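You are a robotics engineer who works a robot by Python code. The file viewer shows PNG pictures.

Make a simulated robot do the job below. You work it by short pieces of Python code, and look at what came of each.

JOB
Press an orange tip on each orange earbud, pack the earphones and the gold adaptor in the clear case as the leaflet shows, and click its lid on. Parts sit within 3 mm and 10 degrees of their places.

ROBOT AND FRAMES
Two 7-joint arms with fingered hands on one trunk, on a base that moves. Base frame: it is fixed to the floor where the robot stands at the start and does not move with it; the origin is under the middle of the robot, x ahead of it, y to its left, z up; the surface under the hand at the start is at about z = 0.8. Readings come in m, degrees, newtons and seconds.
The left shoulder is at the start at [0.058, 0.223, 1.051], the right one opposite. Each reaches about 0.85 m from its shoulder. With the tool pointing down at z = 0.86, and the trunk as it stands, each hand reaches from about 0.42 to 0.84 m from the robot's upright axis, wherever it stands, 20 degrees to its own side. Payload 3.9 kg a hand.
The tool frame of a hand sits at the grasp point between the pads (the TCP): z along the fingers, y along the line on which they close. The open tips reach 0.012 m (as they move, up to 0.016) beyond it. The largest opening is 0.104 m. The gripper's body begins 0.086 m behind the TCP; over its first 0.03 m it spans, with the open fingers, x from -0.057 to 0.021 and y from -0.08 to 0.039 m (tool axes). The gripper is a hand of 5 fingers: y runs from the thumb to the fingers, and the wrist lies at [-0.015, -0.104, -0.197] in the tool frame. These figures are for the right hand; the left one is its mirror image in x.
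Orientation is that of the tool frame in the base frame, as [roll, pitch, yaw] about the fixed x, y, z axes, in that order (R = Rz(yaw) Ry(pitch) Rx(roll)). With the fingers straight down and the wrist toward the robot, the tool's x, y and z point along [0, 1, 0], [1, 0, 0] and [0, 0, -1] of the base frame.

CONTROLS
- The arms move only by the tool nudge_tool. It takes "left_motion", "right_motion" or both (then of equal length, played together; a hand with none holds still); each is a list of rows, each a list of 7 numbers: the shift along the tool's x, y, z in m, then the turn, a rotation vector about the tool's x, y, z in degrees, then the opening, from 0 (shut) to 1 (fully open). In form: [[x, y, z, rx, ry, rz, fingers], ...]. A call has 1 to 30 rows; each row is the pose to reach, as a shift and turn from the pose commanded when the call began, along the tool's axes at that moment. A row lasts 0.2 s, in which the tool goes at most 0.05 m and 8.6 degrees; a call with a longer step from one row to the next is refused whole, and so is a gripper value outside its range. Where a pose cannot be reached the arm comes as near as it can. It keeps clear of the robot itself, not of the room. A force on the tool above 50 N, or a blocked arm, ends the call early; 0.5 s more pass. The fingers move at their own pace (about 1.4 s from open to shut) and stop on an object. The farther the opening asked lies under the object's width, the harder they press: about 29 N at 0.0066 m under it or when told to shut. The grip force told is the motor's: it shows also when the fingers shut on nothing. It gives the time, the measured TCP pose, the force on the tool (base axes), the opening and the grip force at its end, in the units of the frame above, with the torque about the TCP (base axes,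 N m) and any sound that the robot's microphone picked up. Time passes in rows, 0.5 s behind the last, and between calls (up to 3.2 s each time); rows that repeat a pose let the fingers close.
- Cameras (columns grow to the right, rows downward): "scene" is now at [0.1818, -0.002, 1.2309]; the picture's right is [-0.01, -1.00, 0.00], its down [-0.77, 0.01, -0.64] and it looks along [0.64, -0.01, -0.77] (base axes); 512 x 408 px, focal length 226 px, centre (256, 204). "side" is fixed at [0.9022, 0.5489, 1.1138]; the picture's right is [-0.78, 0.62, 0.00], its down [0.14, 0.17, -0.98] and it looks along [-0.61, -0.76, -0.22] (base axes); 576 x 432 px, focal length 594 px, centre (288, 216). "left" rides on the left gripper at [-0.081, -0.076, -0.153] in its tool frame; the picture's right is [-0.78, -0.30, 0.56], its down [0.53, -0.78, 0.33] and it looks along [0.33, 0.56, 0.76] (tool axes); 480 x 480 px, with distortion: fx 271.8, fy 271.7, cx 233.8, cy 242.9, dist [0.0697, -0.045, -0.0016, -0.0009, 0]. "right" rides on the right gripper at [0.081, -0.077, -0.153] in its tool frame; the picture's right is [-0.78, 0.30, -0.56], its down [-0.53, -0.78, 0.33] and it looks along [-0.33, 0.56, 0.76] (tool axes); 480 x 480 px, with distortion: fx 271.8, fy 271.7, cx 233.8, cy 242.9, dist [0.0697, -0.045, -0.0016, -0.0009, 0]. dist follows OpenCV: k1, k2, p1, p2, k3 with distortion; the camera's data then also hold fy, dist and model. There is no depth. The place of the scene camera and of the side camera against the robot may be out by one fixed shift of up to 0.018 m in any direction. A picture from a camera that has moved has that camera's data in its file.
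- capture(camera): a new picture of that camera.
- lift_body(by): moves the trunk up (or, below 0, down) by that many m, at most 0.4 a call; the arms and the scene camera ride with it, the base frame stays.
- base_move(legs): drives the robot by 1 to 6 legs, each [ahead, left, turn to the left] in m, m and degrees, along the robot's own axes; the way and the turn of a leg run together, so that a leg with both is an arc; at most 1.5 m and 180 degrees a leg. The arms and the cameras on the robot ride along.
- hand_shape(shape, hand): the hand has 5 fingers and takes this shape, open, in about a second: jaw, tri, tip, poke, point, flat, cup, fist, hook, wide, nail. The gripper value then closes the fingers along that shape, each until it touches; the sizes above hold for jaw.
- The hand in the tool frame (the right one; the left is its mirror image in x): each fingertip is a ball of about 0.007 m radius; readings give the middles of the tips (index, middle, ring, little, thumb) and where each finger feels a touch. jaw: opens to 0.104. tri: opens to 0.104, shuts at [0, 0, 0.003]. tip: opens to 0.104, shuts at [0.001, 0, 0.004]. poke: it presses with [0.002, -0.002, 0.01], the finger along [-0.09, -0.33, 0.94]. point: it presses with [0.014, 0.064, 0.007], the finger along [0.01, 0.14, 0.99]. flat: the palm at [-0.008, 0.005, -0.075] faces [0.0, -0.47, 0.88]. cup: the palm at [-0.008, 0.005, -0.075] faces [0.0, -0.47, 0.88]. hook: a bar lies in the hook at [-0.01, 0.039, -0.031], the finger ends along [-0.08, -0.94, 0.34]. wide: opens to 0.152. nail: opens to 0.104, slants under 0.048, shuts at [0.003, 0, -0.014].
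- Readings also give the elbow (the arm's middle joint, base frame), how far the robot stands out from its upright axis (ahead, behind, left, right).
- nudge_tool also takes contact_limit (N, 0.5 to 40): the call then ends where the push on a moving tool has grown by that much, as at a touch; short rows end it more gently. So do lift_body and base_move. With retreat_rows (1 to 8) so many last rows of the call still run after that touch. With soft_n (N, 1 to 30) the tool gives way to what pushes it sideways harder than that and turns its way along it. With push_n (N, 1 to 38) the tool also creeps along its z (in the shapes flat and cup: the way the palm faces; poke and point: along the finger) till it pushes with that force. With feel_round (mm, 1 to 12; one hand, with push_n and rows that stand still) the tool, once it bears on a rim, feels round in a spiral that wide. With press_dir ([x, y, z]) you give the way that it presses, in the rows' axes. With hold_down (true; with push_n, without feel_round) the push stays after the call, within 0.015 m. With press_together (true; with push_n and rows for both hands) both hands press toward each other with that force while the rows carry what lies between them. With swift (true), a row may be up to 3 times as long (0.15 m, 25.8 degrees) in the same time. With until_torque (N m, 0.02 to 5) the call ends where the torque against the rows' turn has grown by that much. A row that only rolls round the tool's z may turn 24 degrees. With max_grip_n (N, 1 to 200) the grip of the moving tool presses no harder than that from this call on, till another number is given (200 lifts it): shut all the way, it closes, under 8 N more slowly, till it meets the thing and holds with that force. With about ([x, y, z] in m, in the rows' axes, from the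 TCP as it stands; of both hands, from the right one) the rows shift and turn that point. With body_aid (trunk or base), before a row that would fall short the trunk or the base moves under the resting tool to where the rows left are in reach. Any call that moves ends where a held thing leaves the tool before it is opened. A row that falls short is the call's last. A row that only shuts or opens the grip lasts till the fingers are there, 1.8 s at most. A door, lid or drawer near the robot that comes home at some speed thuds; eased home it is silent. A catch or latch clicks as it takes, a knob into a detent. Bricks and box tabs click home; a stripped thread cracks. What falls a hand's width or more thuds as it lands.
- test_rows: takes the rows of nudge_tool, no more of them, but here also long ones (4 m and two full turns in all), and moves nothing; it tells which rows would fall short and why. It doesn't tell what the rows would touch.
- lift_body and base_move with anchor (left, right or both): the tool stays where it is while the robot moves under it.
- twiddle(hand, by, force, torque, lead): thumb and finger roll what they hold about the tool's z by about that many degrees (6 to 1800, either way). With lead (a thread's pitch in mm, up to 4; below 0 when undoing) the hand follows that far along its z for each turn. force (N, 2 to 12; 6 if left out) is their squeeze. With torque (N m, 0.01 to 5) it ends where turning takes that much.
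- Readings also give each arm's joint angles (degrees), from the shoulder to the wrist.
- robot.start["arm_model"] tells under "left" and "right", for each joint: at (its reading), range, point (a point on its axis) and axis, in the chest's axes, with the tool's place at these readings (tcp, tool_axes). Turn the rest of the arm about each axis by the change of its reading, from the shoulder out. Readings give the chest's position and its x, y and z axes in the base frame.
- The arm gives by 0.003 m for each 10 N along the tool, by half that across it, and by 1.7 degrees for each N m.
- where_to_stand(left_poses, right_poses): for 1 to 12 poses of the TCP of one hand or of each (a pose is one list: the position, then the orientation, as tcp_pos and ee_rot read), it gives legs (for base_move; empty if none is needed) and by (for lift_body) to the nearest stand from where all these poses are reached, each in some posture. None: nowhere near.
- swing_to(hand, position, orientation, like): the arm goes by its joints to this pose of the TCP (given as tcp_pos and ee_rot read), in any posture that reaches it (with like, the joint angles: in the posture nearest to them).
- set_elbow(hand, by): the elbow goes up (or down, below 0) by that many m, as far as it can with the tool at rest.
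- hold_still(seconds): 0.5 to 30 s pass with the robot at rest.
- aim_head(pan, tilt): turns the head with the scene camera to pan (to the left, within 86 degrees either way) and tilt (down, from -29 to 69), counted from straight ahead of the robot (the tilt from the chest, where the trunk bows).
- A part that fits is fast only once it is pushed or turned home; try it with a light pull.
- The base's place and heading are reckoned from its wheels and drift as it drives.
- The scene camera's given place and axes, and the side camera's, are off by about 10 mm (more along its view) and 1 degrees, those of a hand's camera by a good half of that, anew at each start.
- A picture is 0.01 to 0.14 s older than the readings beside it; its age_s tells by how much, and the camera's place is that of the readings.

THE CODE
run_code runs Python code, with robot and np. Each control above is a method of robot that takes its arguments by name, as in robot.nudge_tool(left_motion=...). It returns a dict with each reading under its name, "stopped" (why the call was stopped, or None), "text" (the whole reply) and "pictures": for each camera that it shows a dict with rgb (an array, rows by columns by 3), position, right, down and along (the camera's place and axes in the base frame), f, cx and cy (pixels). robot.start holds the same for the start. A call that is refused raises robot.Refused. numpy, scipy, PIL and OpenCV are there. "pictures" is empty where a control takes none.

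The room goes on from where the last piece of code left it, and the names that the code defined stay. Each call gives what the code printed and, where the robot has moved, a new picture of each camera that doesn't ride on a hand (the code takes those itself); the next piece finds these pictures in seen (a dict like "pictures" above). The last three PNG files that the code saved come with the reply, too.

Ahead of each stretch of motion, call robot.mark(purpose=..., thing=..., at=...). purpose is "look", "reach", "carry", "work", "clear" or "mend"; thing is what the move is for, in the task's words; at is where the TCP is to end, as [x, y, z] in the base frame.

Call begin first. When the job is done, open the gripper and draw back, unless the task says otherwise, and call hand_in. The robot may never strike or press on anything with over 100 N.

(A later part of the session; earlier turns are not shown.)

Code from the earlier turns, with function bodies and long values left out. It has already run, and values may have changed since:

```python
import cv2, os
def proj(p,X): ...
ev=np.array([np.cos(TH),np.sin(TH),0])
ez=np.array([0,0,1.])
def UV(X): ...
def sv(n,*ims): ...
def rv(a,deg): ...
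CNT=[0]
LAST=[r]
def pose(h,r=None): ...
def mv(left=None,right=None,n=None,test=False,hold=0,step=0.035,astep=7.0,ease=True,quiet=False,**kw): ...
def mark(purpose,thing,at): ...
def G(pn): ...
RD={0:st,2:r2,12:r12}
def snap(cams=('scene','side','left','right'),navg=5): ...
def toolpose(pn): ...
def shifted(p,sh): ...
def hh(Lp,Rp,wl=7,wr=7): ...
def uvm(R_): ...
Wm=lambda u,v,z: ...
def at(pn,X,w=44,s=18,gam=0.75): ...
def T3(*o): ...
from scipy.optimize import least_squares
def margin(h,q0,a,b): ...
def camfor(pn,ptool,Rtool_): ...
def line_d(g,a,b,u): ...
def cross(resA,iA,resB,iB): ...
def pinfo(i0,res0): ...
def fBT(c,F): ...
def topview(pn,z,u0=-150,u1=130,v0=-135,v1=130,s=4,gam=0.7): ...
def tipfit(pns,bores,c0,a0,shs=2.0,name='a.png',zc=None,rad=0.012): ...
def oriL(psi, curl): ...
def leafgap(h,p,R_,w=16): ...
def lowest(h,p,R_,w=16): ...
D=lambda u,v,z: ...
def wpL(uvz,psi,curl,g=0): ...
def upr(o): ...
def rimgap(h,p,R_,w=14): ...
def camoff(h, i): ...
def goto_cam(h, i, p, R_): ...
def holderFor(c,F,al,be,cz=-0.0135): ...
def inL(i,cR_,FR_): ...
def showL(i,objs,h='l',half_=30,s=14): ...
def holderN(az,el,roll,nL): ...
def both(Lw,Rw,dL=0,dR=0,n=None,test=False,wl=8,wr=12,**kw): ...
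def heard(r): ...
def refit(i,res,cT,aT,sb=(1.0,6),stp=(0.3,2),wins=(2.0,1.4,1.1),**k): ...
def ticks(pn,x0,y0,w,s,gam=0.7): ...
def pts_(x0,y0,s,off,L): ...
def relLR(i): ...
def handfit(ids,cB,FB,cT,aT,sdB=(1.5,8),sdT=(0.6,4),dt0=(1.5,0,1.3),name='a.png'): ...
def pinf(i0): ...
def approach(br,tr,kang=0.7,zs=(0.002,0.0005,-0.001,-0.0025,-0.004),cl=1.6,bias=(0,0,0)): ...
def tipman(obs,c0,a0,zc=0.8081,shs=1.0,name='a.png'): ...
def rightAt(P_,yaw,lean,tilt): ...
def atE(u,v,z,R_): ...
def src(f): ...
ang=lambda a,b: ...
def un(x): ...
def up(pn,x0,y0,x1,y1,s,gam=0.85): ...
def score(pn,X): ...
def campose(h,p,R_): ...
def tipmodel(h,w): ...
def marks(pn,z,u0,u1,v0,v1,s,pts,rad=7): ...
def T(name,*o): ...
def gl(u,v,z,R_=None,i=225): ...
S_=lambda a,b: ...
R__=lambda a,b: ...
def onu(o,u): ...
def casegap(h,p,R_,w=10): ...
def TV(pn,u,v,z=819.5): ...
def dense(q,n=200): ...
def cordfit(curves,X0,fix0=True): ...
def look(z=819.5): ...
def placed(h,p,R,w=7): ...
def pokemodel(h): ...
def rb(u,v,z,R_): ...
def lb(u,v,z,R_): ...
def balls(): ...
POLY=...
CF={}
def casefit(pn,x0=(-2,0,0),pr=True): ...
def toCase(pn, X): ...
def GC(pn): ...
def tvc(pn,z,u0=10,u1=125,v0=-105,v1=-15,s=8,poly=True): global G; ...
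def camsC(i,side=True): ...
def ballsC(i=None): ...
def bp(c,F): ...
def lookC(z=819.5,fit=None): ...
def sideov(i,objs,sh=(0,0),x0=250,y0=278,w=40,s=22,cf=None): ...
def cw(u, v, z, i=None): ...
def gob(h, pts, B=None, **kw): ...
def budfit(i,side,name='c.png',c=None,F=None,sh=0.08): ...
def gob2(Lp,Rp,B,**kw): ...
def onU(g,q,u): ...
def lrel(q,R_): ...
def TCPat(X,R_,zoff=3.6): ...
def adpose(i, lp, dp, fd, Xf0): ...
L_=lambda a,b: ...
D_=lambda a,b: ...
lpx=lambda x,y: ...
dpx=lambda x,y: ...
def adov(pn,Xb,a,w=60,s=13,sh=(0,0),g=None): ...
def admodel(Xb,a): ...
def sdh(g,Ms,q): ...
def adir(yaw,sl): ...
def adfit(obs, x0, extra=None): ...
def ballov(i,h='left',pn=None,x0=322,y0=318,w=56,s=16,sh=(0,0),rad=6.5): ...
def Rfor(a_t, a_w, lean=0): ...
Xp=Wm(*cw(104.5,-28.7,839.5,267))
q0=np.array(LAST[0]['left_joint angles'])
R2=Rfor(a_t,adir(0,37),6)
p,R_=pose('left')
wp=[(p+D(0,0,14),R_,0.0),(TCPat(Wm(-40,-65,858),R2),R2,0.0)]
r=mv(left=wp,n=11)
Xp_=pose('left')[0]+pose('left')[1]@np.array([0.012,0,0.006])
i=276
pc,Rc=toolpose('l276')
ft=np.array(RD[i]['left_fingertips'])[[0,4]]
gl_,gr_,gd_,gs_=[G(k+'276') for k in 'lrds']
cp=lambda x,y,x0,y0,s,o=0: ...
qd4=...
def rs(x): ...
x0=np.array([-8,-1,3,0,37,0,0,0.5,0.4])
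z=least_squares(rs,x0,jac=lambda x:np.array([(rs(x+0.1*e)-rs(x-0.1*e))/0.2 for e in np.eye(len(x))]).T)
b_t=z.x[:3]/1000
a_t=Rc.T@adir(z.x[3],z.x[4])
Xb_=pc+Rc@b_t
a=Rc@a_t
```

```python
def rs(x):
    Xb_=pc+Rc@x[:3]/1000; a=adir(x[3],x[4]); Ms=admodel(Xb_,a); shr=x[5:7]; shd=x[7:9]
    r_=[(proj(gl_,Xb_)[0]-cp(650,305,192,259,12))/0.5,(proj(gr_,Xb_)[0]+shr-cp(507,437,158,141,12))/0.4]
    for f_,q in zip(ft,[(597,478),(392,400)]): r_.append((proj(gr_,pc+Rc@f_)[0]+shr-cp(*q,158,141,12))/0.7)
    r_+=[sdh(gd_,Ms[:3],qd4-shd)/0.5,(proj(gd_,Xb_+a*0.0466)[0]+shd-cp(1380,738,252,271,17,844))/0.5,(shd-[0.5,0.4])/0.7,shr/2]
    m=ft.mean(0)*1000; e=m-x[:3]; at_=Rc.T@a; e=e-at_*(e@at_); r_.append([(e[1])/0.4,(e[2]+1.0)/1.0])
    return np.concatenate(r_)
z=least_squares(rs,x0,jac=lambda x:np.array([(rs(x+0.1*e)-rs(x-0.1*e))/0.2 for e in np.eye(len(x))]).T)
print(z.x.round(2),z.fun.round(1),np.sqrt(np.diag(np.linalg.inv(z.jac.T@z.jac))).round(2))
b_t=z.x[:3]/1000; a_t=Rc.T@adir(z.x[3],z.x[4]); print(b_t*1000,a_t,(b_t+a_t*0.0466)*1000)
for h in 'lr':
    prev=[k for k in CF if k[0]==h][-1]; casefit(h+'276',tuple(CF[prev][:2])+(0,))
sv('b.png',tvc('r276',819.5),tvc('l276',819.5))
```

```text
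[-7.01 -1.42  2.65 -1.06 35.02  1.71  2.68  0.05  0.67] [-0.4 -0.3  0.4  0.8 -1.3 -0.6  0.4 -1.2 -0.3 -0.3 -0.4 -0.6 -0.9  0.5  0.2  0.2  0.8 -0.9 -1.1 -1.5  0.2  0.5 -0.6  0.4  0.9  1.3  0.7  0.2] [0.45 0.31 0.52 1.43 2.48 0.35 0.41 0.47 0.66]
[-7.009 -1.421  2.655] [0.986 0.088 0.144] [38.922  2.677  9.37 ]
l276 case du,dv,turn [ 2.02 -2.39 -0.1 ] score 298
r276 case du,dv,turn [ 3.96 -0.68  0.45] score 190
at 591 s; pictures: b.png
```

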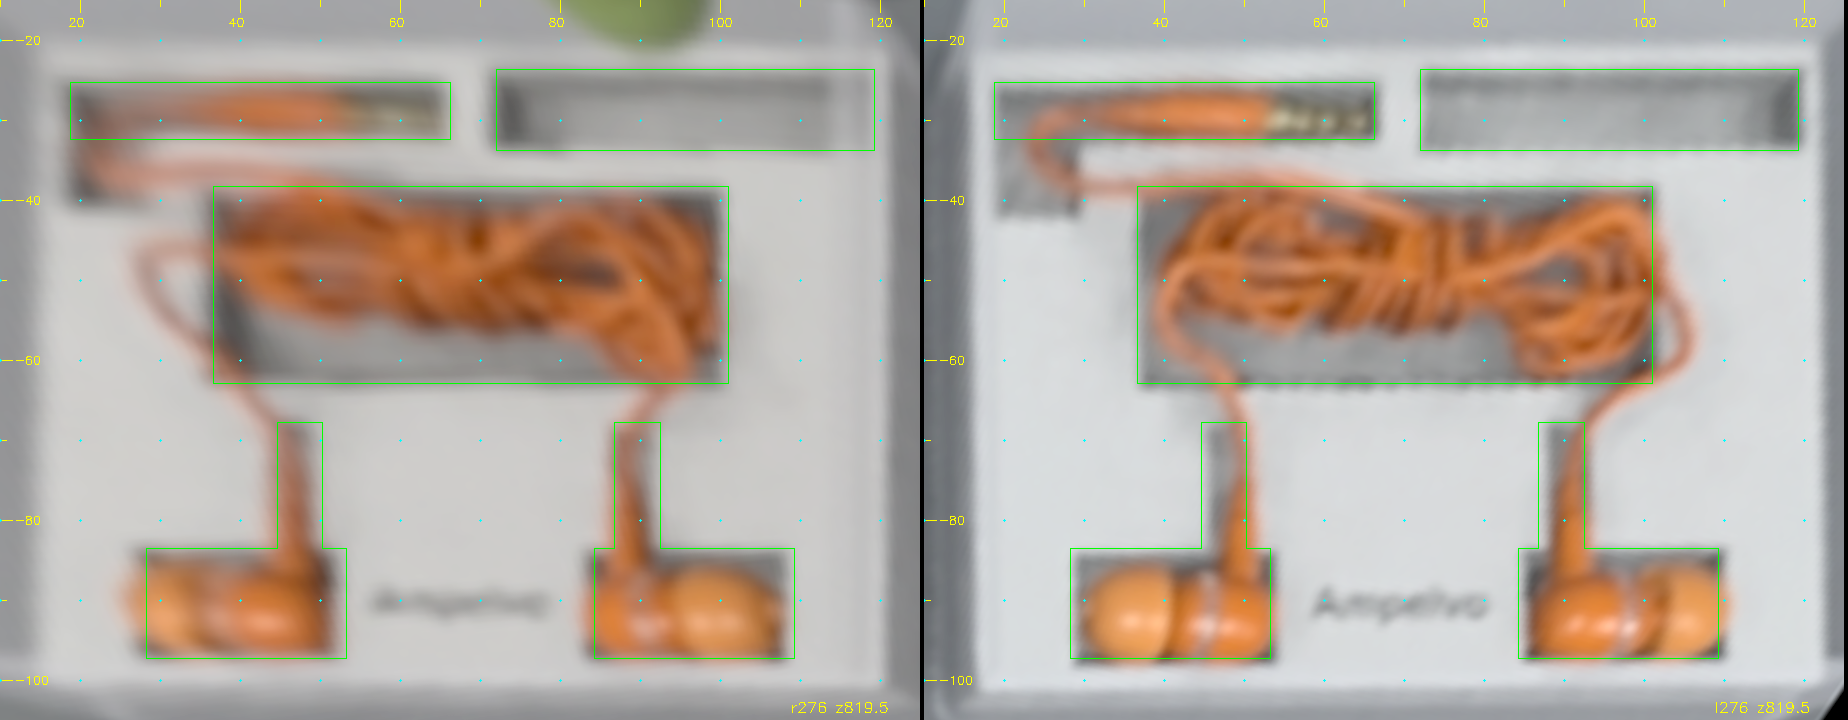

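```python
tip_t=b_t+a_t*0.0466
R2=Rfor(a_t,adir(0,37),6); x=CF['l276']
PT=lambda u,v,z,R_=None:Wm(u+x[0],v+x[1],z)-(R2 if R_ is None else R_)@tip_t
wp=[(PT(5,-42,843),R2,0.0),(PT(55,-30,841),R2,0.0),(PT(73,-28.7,834),R2,0.0),(PT(75.5,-28.7,825),R2,0.0)]
for w in wp+[(PT(73.3,-28.7,816),R2,0)]: print(UV(w[0])*1000,hh((w[0],w[1]),pose('right'),6,12)[0],casegap('left',w[0]-D(x[0],x[1],0),R2,6))
mark('carry','gold adaptor',wp[-1][0])
r=mv(left=wp,n=10); heard(r)
snap(navg=8); i=CNT[0]; Xp_=pose('left')[0]+pose('left')[1]@np.array([0.018,0,0.006])
sv('a.png',at('l%d'%i,Xp_,90,10),at('d%d'%i,Xp_,50,17)); sv('b.png',at('r%d'%i,Xp_,80,11),at('s%d'%i,Xp_,44,19))
```

```text
[ 36.689 -43.935 870.004] (np.float64(76.2), 'Lindex-Rcurl') (28.0, 40.1, 'index')
[ 86.689 -31.935 868.004] (np.float64(30.4), 'Lthumb-Rindex') (24.3, 38.1, 'index')
[104.689 -30.635 861.004] (np.float64(15.3), 'Lthumb-Rindex') (17.3, 31.1, 'index')
[107.189 -30.635 852.004] (np.float64(15.5), 'Lthumb-Rindex') (8.3, 22.1, 'index')
[104.989 -30.635 843.004] (np.float64(20.3), 'Lthumb-Rindex') (-0.7, 13.1, 'index')
stopped: None | clock 593.2 | {'left_touch': [[-0.0005, 0.004, 0.0048], None, None, None, [0.0003, -0.0058, 0.0042]], "left joints allow a turn about the tool's z of": [50.0, -110.0], 'stops so far': 1}
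left uvz [107.066 -31.274 851.   ] rot [177.8, 28.6, 75.9] F [0.5, -0.2, 0.5] T [-0.03, -0.02, 0.02] w 0.0031 gf 3.9 idx [-0.0003, 0.0093, 0.0031] th [0.0007, -0.0103, 0.0026] q [82.0, 10.3, -79.8, 108.7, 38.8, -71.6, 94.0]
snap 277
at 593 s; pictures: scene, side, a.png, b.png
```

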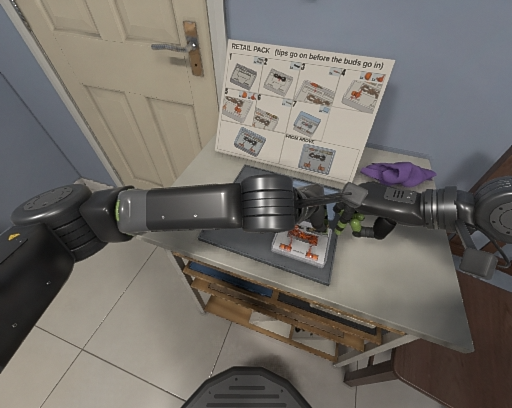

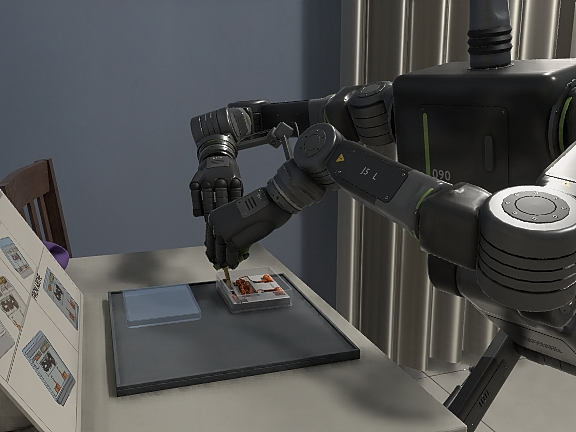

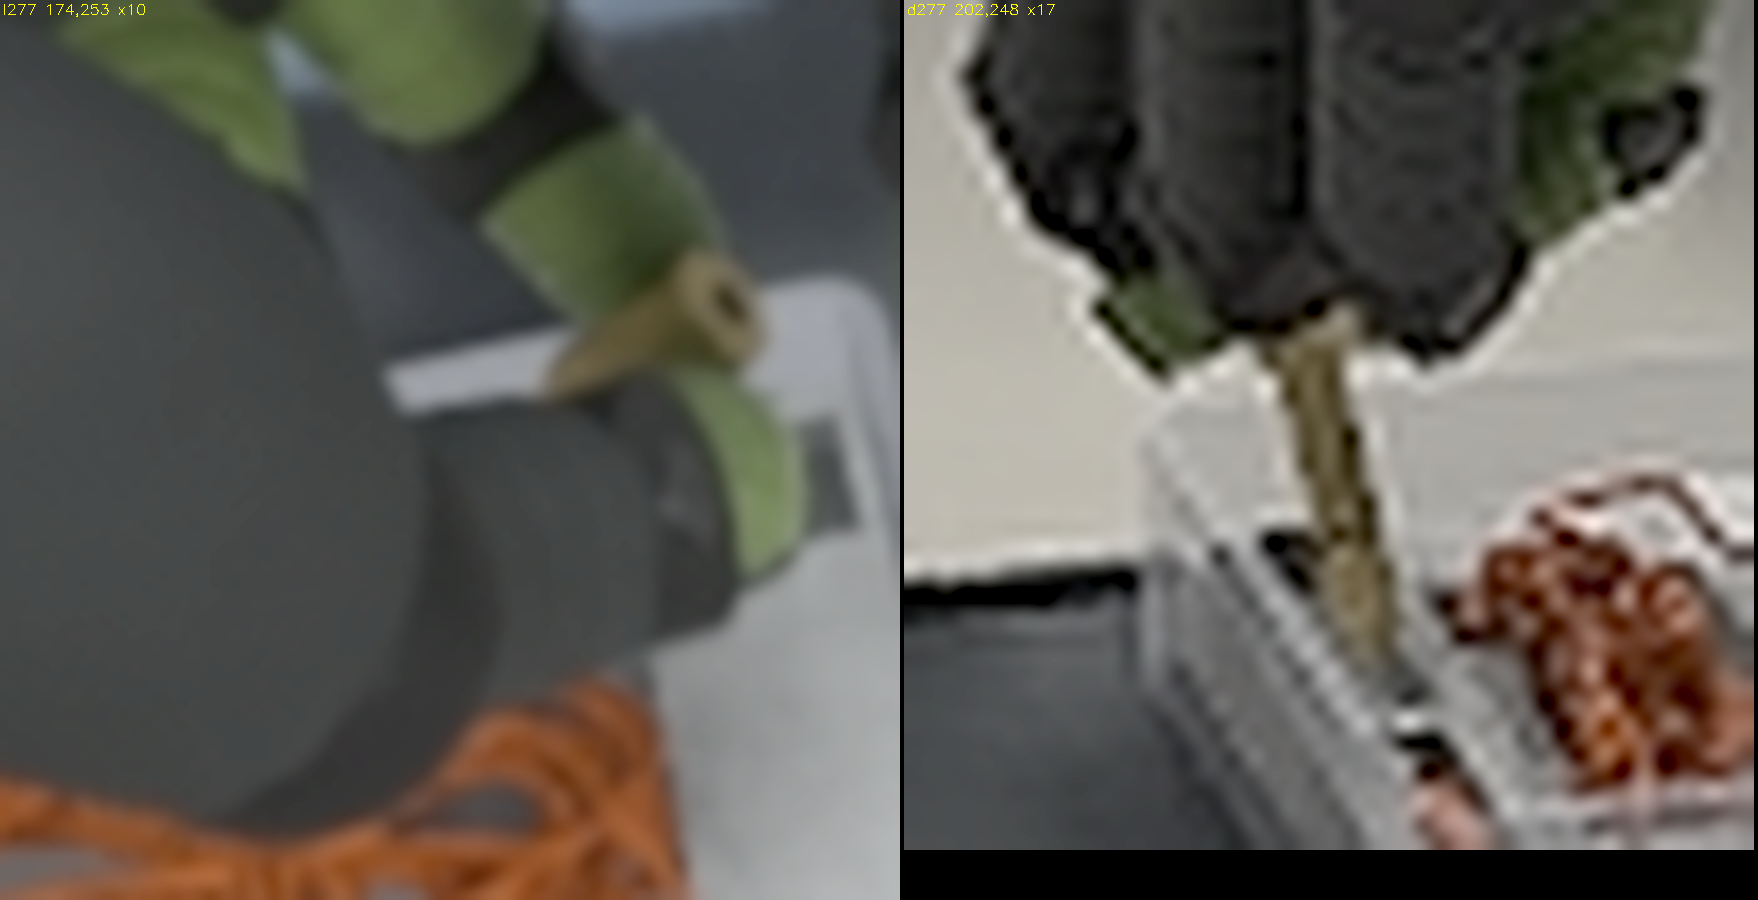

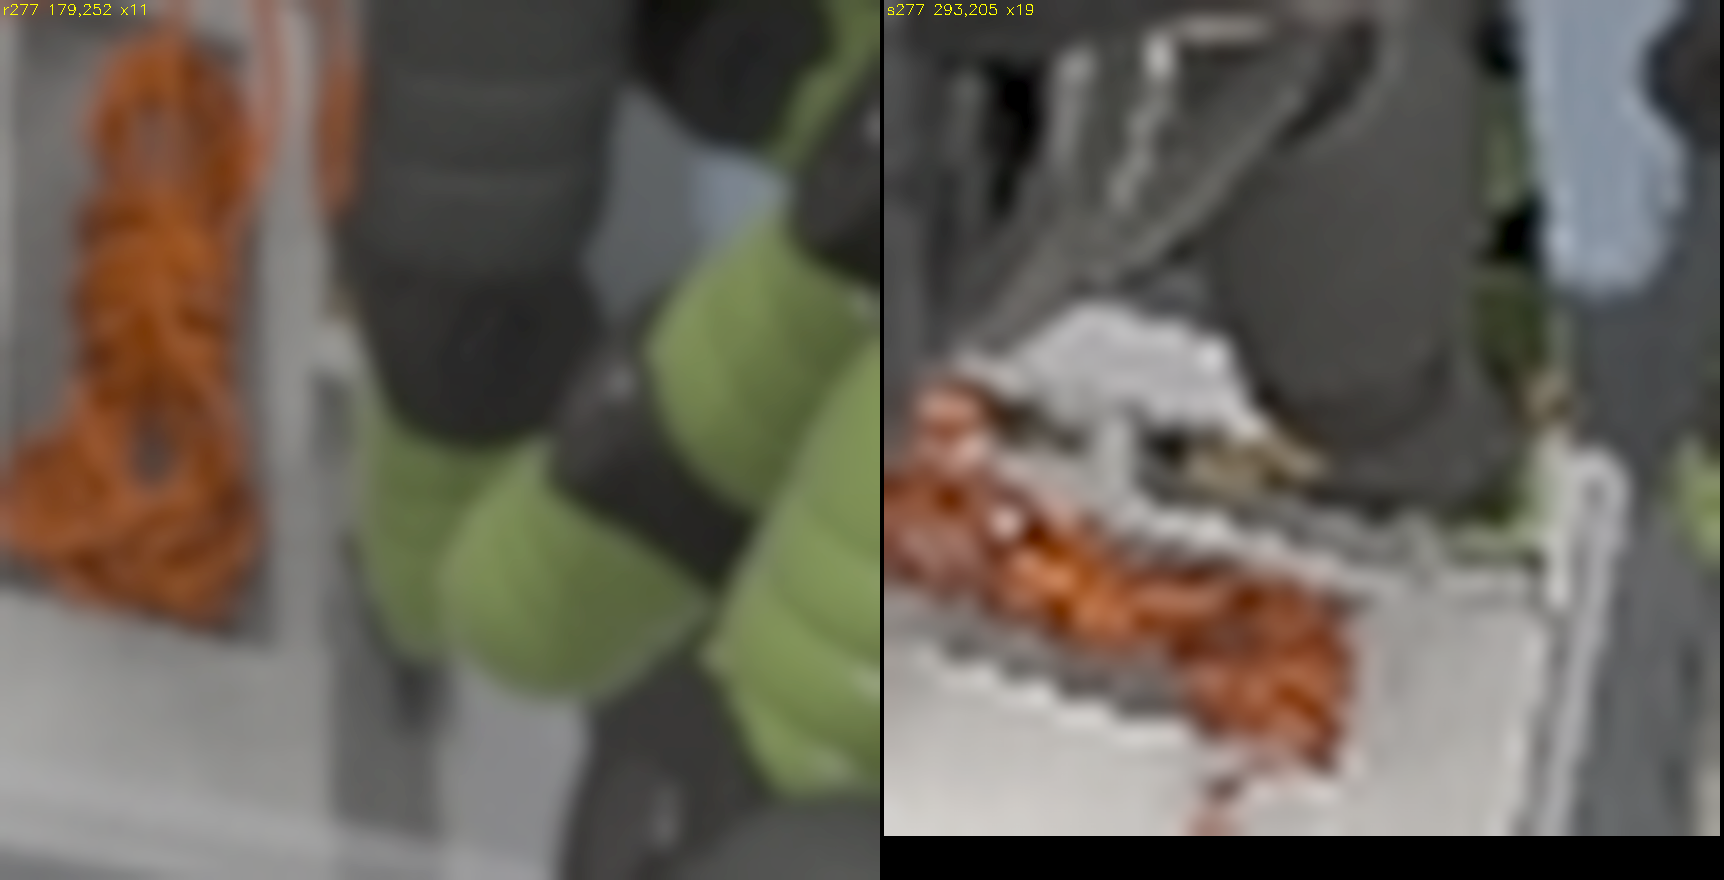

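```python
i=277
for h in 'lr': casefit(h+'277',tuple(CF[h+'276'][:2])+(0,))
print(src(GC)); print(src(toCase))
def caseov(pn,cf,sh,x0,y0,w,s,ads=(),gam=0.9):
    CF[pn]=np.array(cf,float); g=shifted(GC(pn),-np.array(sh,float))
    im=ticks(pn,x0,y0,w,s,gam).copy(); f=lambda X:np.round((proj(g,X)-[x0,y0]+0.5)*s).astype(np.int32)
    for Q in POLY: cv2.polylines(im,[f(np.array([Wm(u,v,819.5) for u,v in Q]))],True,(0,255,0),1)
    for Xb_,a in ads:
        for M in admodel(Xb_,a)[:4]: cv2.polylines(im,[cv2.convexHull(f(M))],True,(0,255,255),1)
    return im
pc,Rc=toolpose('l277'); x=CF['l277']; Xb_=pc+Rc@b_t-D(x[0],x[1],0); a=Rc@a_t; print(UV(Xb_)*1000,UV(Xb_+a*0.0466)*1000)
sv('a.png',caseov('d277',[3,-1.5,0],(0,0),208,258,56,16,[(Xb_,a)]),caseov('s277',[3,-1.5,0],(0,0),272,208,60,15,[(Xb_,a)]))
sv('b.png',ticks('d277',208,258,56,16,0.9),ticks('s277',272,208,60,15,0.9))
```

```text
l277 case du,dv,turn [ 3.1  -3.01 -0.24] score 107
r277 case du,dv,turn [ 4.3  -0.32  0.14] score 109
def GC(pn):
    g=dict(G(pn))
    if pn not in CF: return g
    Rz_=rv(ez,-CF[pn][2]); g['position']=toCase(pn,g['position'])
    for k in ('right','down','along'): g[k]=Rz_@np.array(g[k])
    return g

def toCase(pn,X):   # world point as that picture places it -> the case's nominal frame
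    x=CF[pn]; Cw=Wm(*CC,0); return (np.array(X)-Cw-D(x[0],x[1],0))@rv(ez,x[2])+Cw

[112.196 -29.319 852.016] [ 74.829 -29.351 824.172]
at 593 s; pictures: a.png, b.png
```

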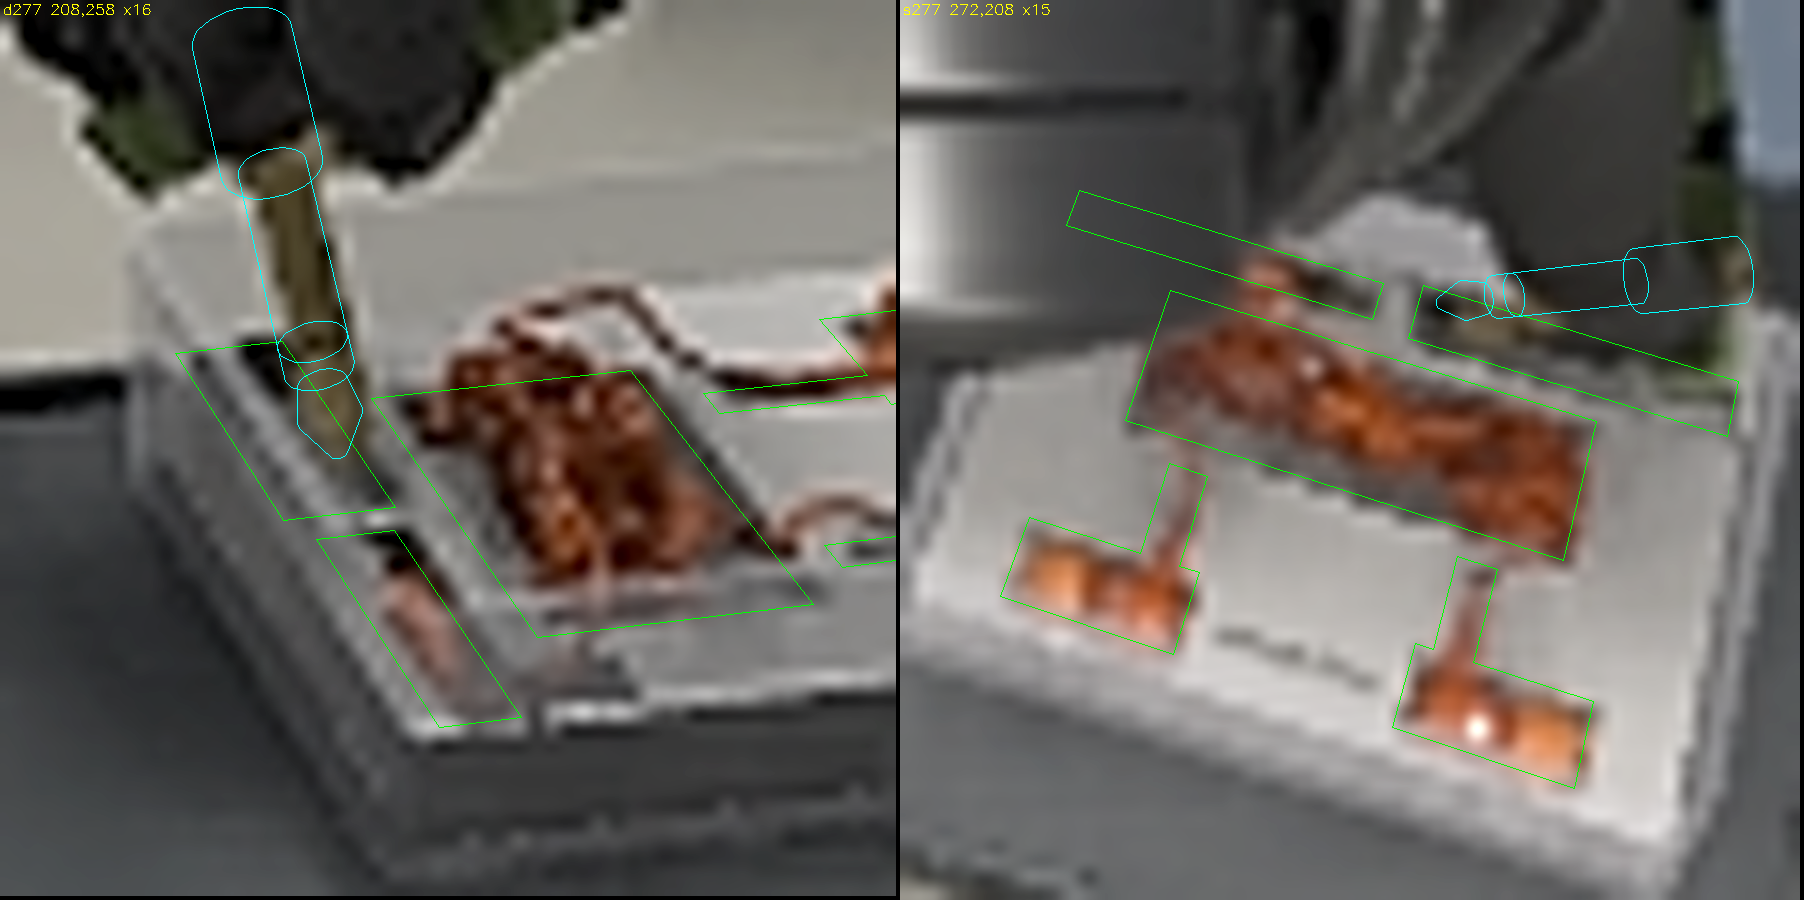

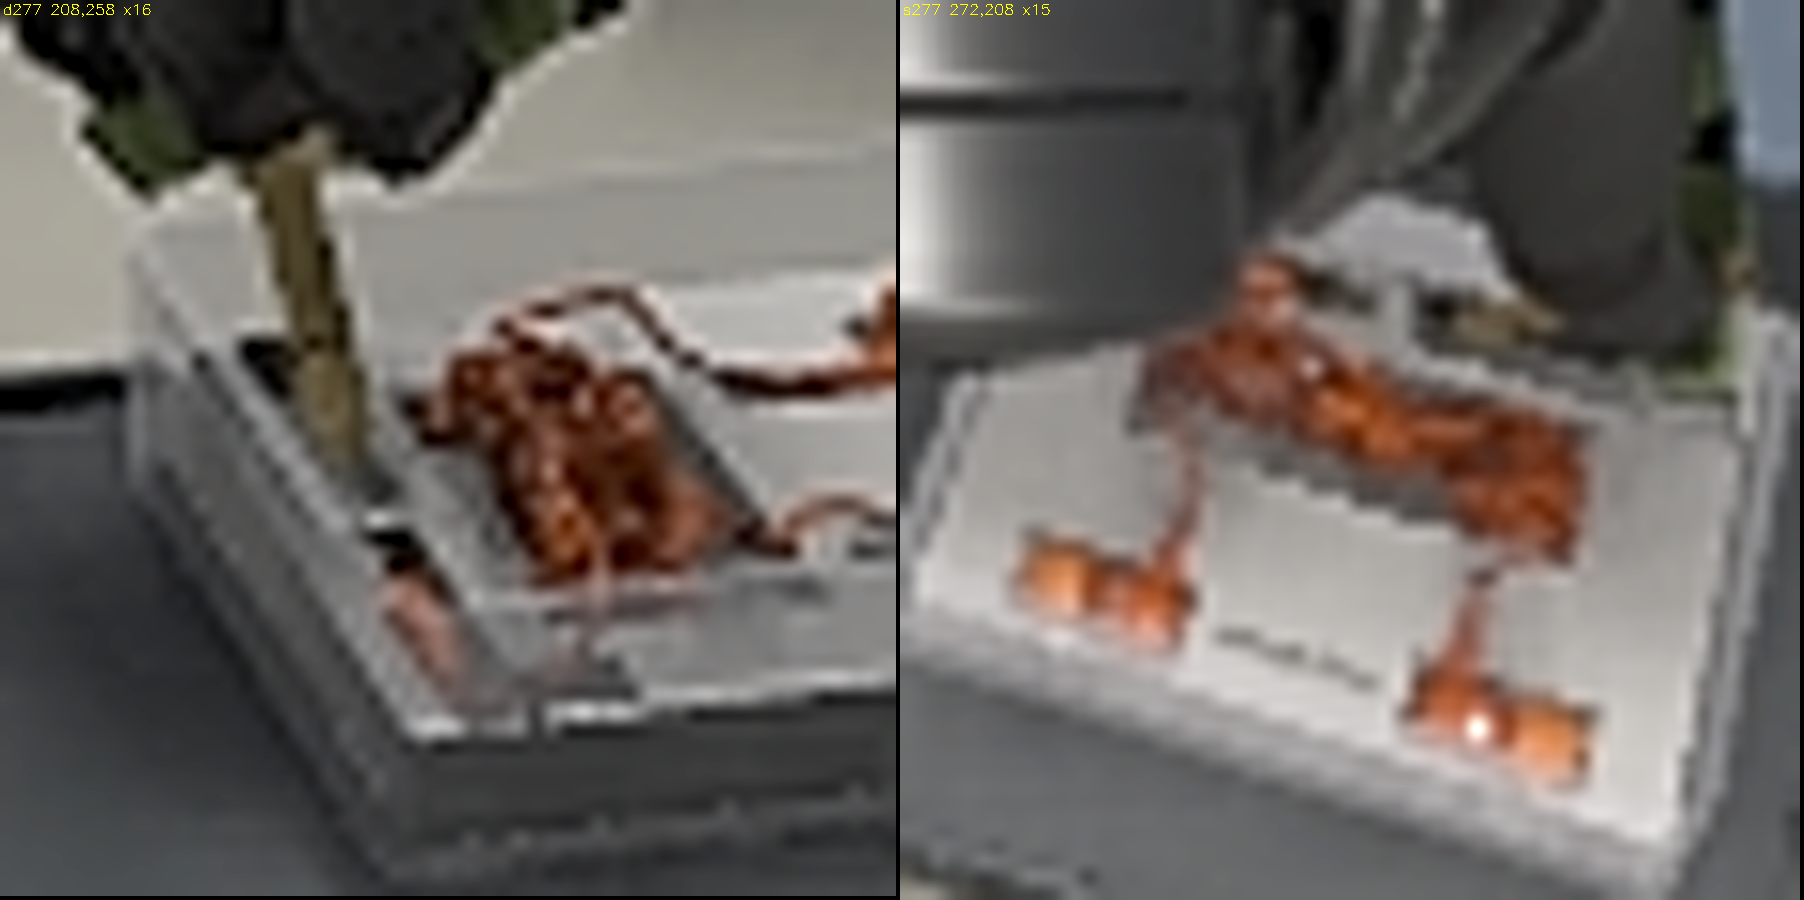

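```python
gd_=shifted(GC('d277'),(-1.0,0.2)); gs_=shifted(GC('s277'),(-0.2,-0.1))
for qd_,qs_ in (((350,476),(1452,328)),((350,470),(1445,325)),((352,482),(1455,330))):
    Xt_=T3((gd_,cp(*qd_,208,258,16)),(gs_,cp(*qs_,272,208,15,900))); print(np.linalg.norm(Xt_-Xb_)*1000)
sv('a.png',tvc('l277',819.5,60,130,-75,-10,12),tvc('r277',819.5,60,130,-75,-10,12))
```

```text
[ 77.4 -29.8 820.5] [[0.2, 0.2], [0.1, -0.1]]
46.93130060243728
[ 76.4 -29.8 821.2] [[0.4, 0.3], [0.2, -0.2]]
47.193182490727274
[ 77.9 -29.8 819.9] [[0.1, 0.1], [0.0, -0.1]]
47.01437691226976
at 593 s; pictures: a.png
```

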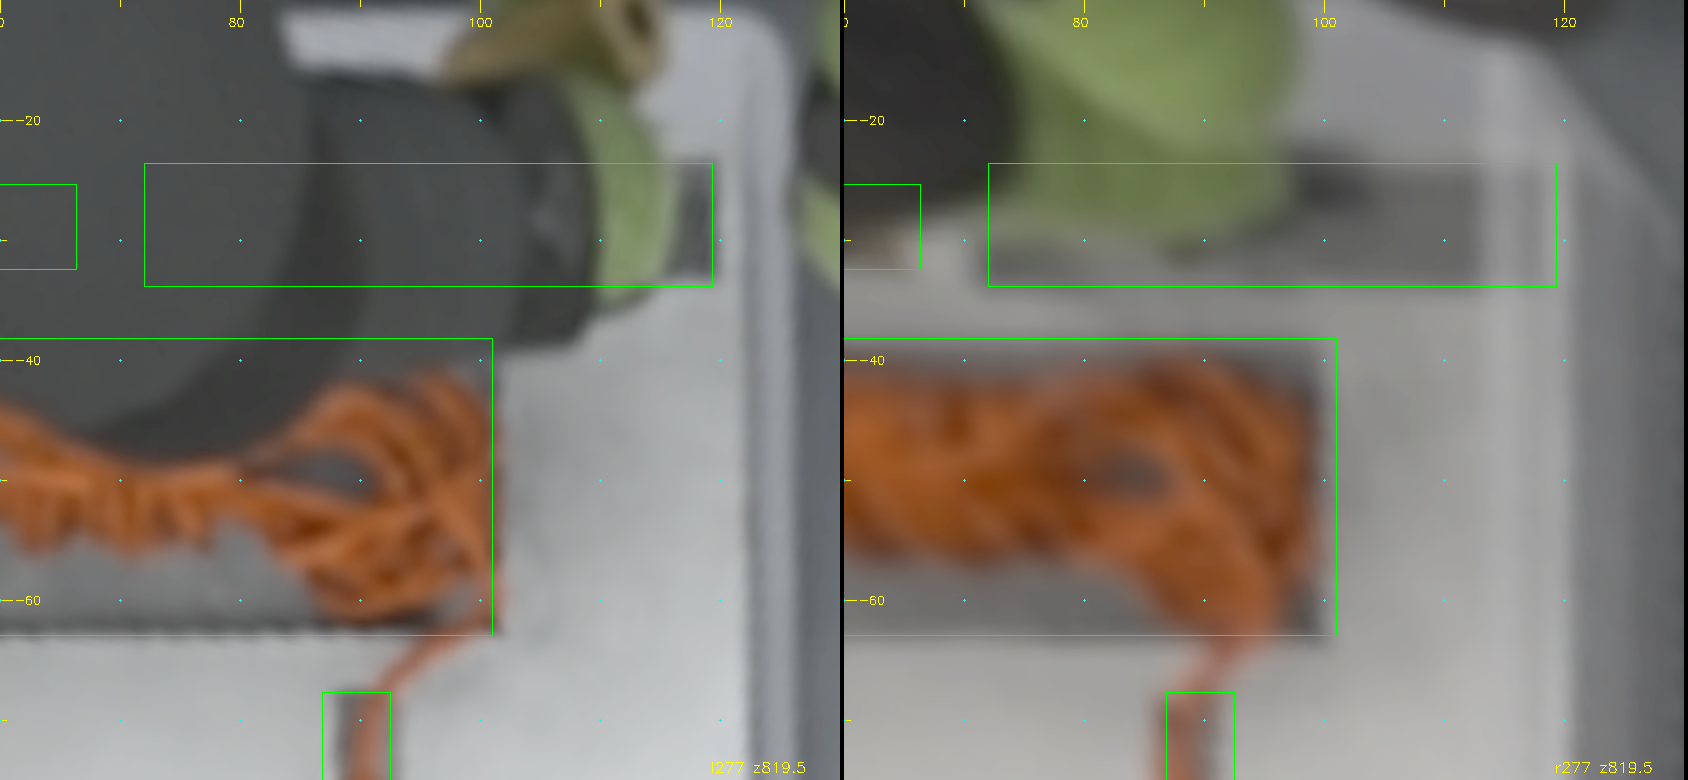

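```python
Xt_=Wm(77.3,-29.8,820.5); pcC=toCase('l277',pc); tip_t=Rc.T@(Xt_-pcC); a_t=(tip_t-b_t)/np.linalg.norm(tip_t-b_t); print(tip_t*1000,a_t)
p,R_=pose('left'); Rn=rv(ev,3.0)@R_
def PTr(u,v,z,R): return p+(Wm(u,v,z)-Xt_)+R_@tip_t-R@tip_t
wp=[(PTr(76,-28.9,817.5,Rn),Rn,0.0),(PTr(72.8,-28.7,815.8,Rn),Rn,0.0)]
for w in wp:
    pcs=w[0]-p+pcC; print(UV(pcs+w[1]@b_t)*1000,UV(pcs+w[1]@np.array([0,0,0.0035]))*1000,lowest('left',pcs,w[1],6)['index'],lowest('left',pcs,w[1],6)['thumb'])
mark('carry','gold adaptor',wp[-1][0])
r=mv(left=wp,n=4,hold=0); heard(r)
snap(navg=8); i=CNT[0]
for h in 'lr': casefit(h+str(i),tuple(CF[h+'277'][:2])+(0,))
sv('b.png',ticks('d%d'%i,208,258,56,16,0.9),ticks('s%d'%i,272,208,60,15,0.9)); sv('a.png',tvc('l%d'%i,819.5,60,130,-75,-10,12),tvc('r%d'%i,819.5,60,130,-75,-10,12))
```

```text
[38.481  1.614 13.765] [0.969 0.065 0.237]
[112.36  -28.276 847.128] [106.252 -27.497 843.393] [105.0, -18.0, np.float64(836.3)] [107.0, -38.0, np.float64(835.9)]
[109.16  -28.076 845.428] [103.052 -27.297 841.693] [102.0, -17.0, np.float64(834.6)] [104.0, -38.0, np.float64(834.2)]
stopped: None | clock 594.3 | {'left_touch': [[-0.0015, 0.0047, 0.0034], None, None, None, [0.0002, -0.0043, 0.0043]], "left joints allow a turn about the tool's z of": [50.0, -110.0], 'stops so far': 1}
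left uvz [103.952 -30.954 845.3  ] rot [177.7, 25.9, 75.9] F [-0.3, 0.2, 0.7] T [0.01, -0.01, -0.02] w 0.0031 gf 3.9 idx [-0.0003, 0.0093, 0.0031] th [0.0007, -0.0103, 0.0026] q [82.9, 9.5, -80.6, 107.9, 39.0, -73.3, 92.9]
snap 278
l278 case du,dv,turn [ 1.43 -2.22 -0.  ] score 123
r278 case du,dv,turn [ 4.44 -0.38 -0.04] score 97
at 594 s; pictures: scene, side, b.png, a.png
```

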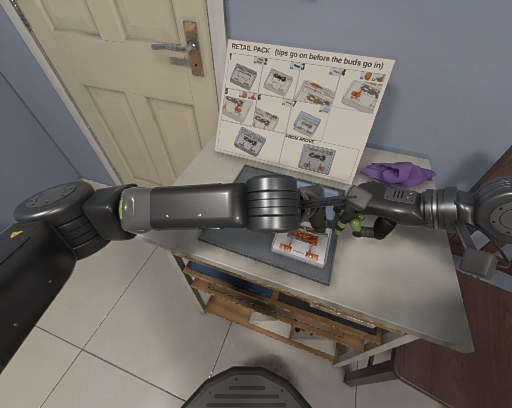

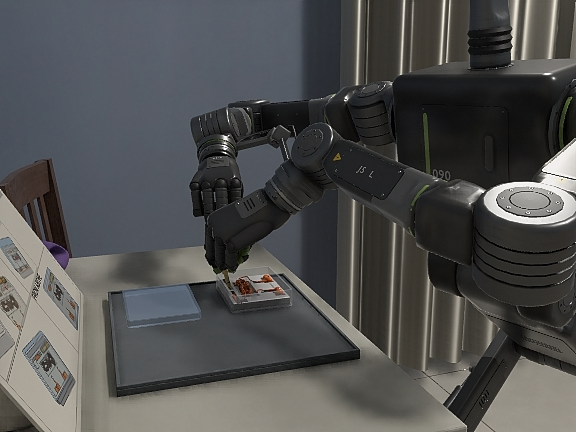

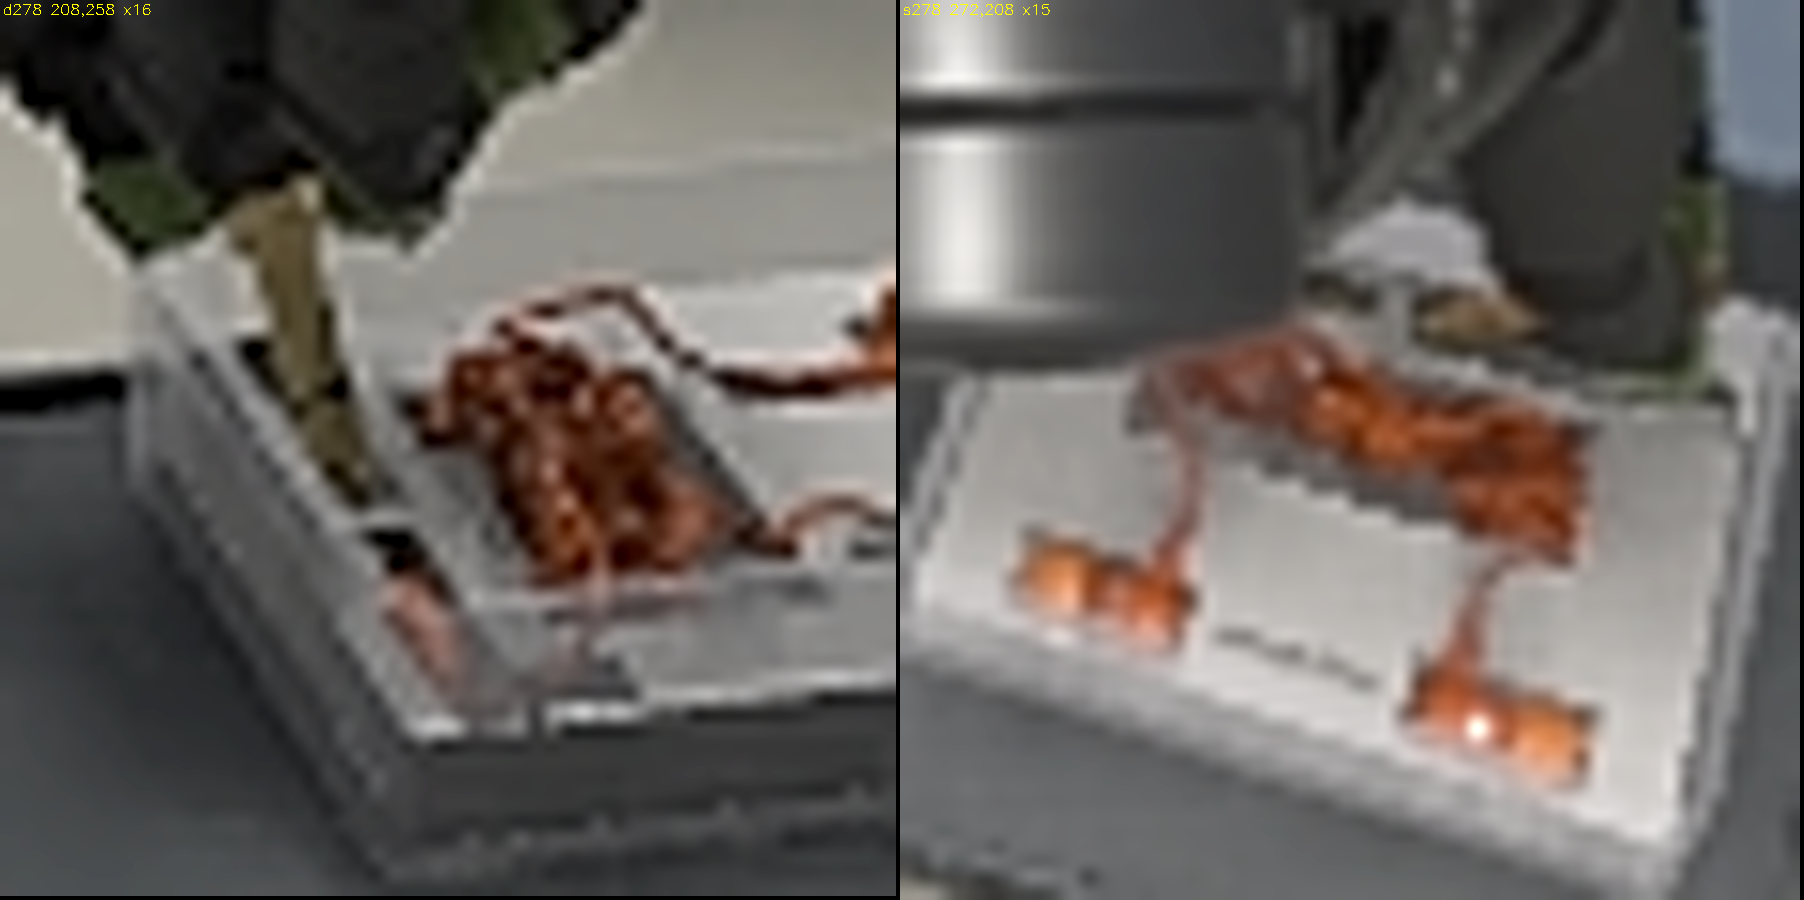

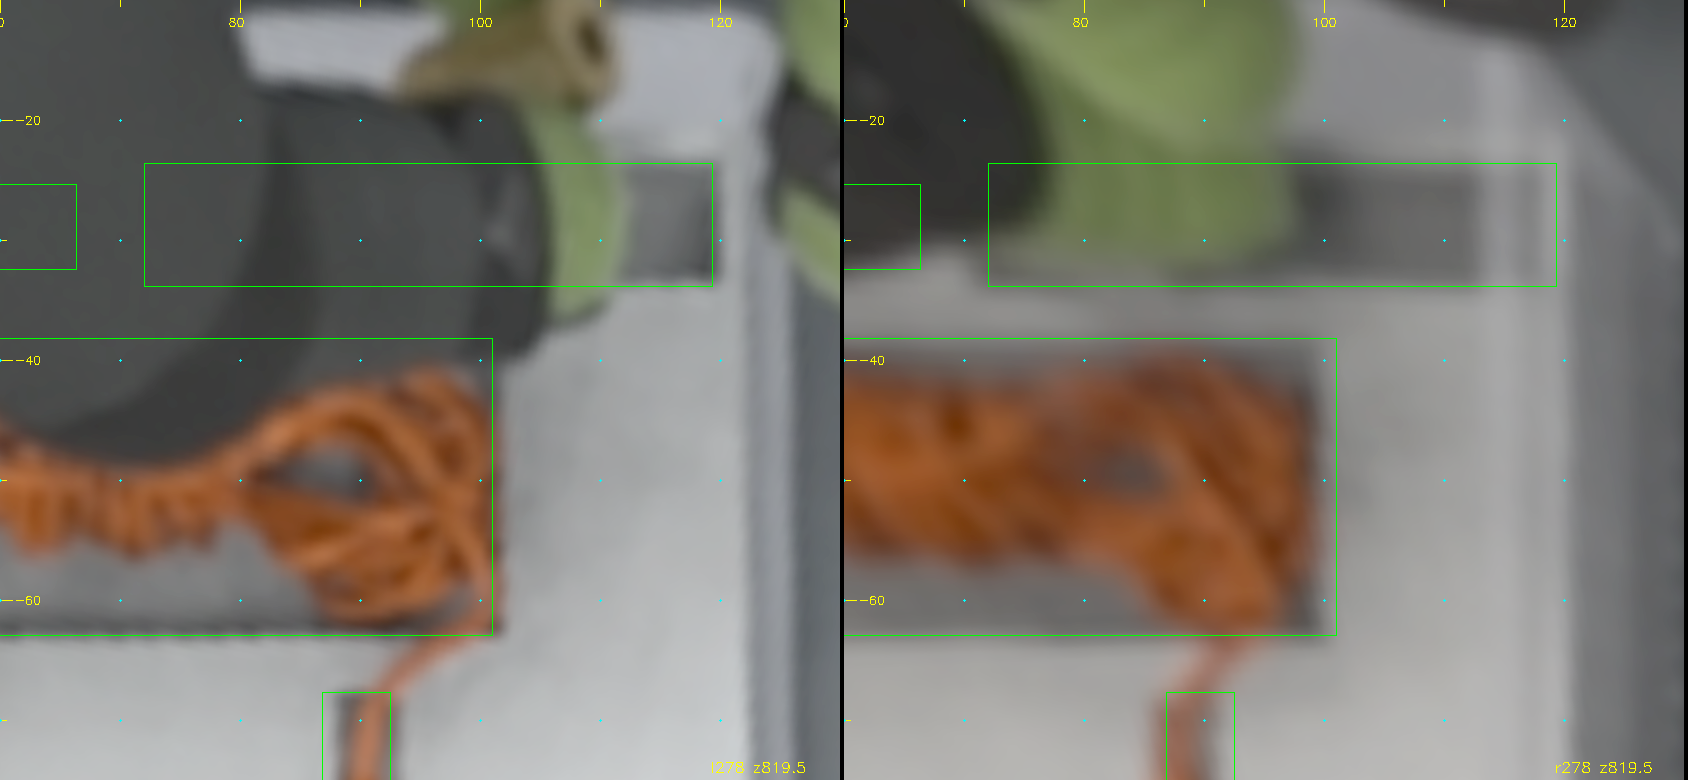

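```python
i=278; pc,Rc=toolpose('l278'); pcC=toCase('l278',pc); Xb_=pcC+Rc@b_t; a=Rc@a_t; print(UV(Xb_)*1000,UV(pcC+Rc@tip_t)*1000)
sv('a.png',caseov('d278',[3,-1.5,0],(1.0,-0.2),214,264,36,24,[(Xb_,a)]),ticks('d278',214,264,36,24,0.8))
sv('b.png',caseov('s278',[3,-1.5,0],(0.2,0.1),298,214,36,24,[(Xb_,a)]),ticks('s278',298,214,36,24,0.8))
```

```text
[109.48  -28.243 847.021] [ 73.212 -28.994 817.255]
at 594 s; pictures: a.png, b.png
```

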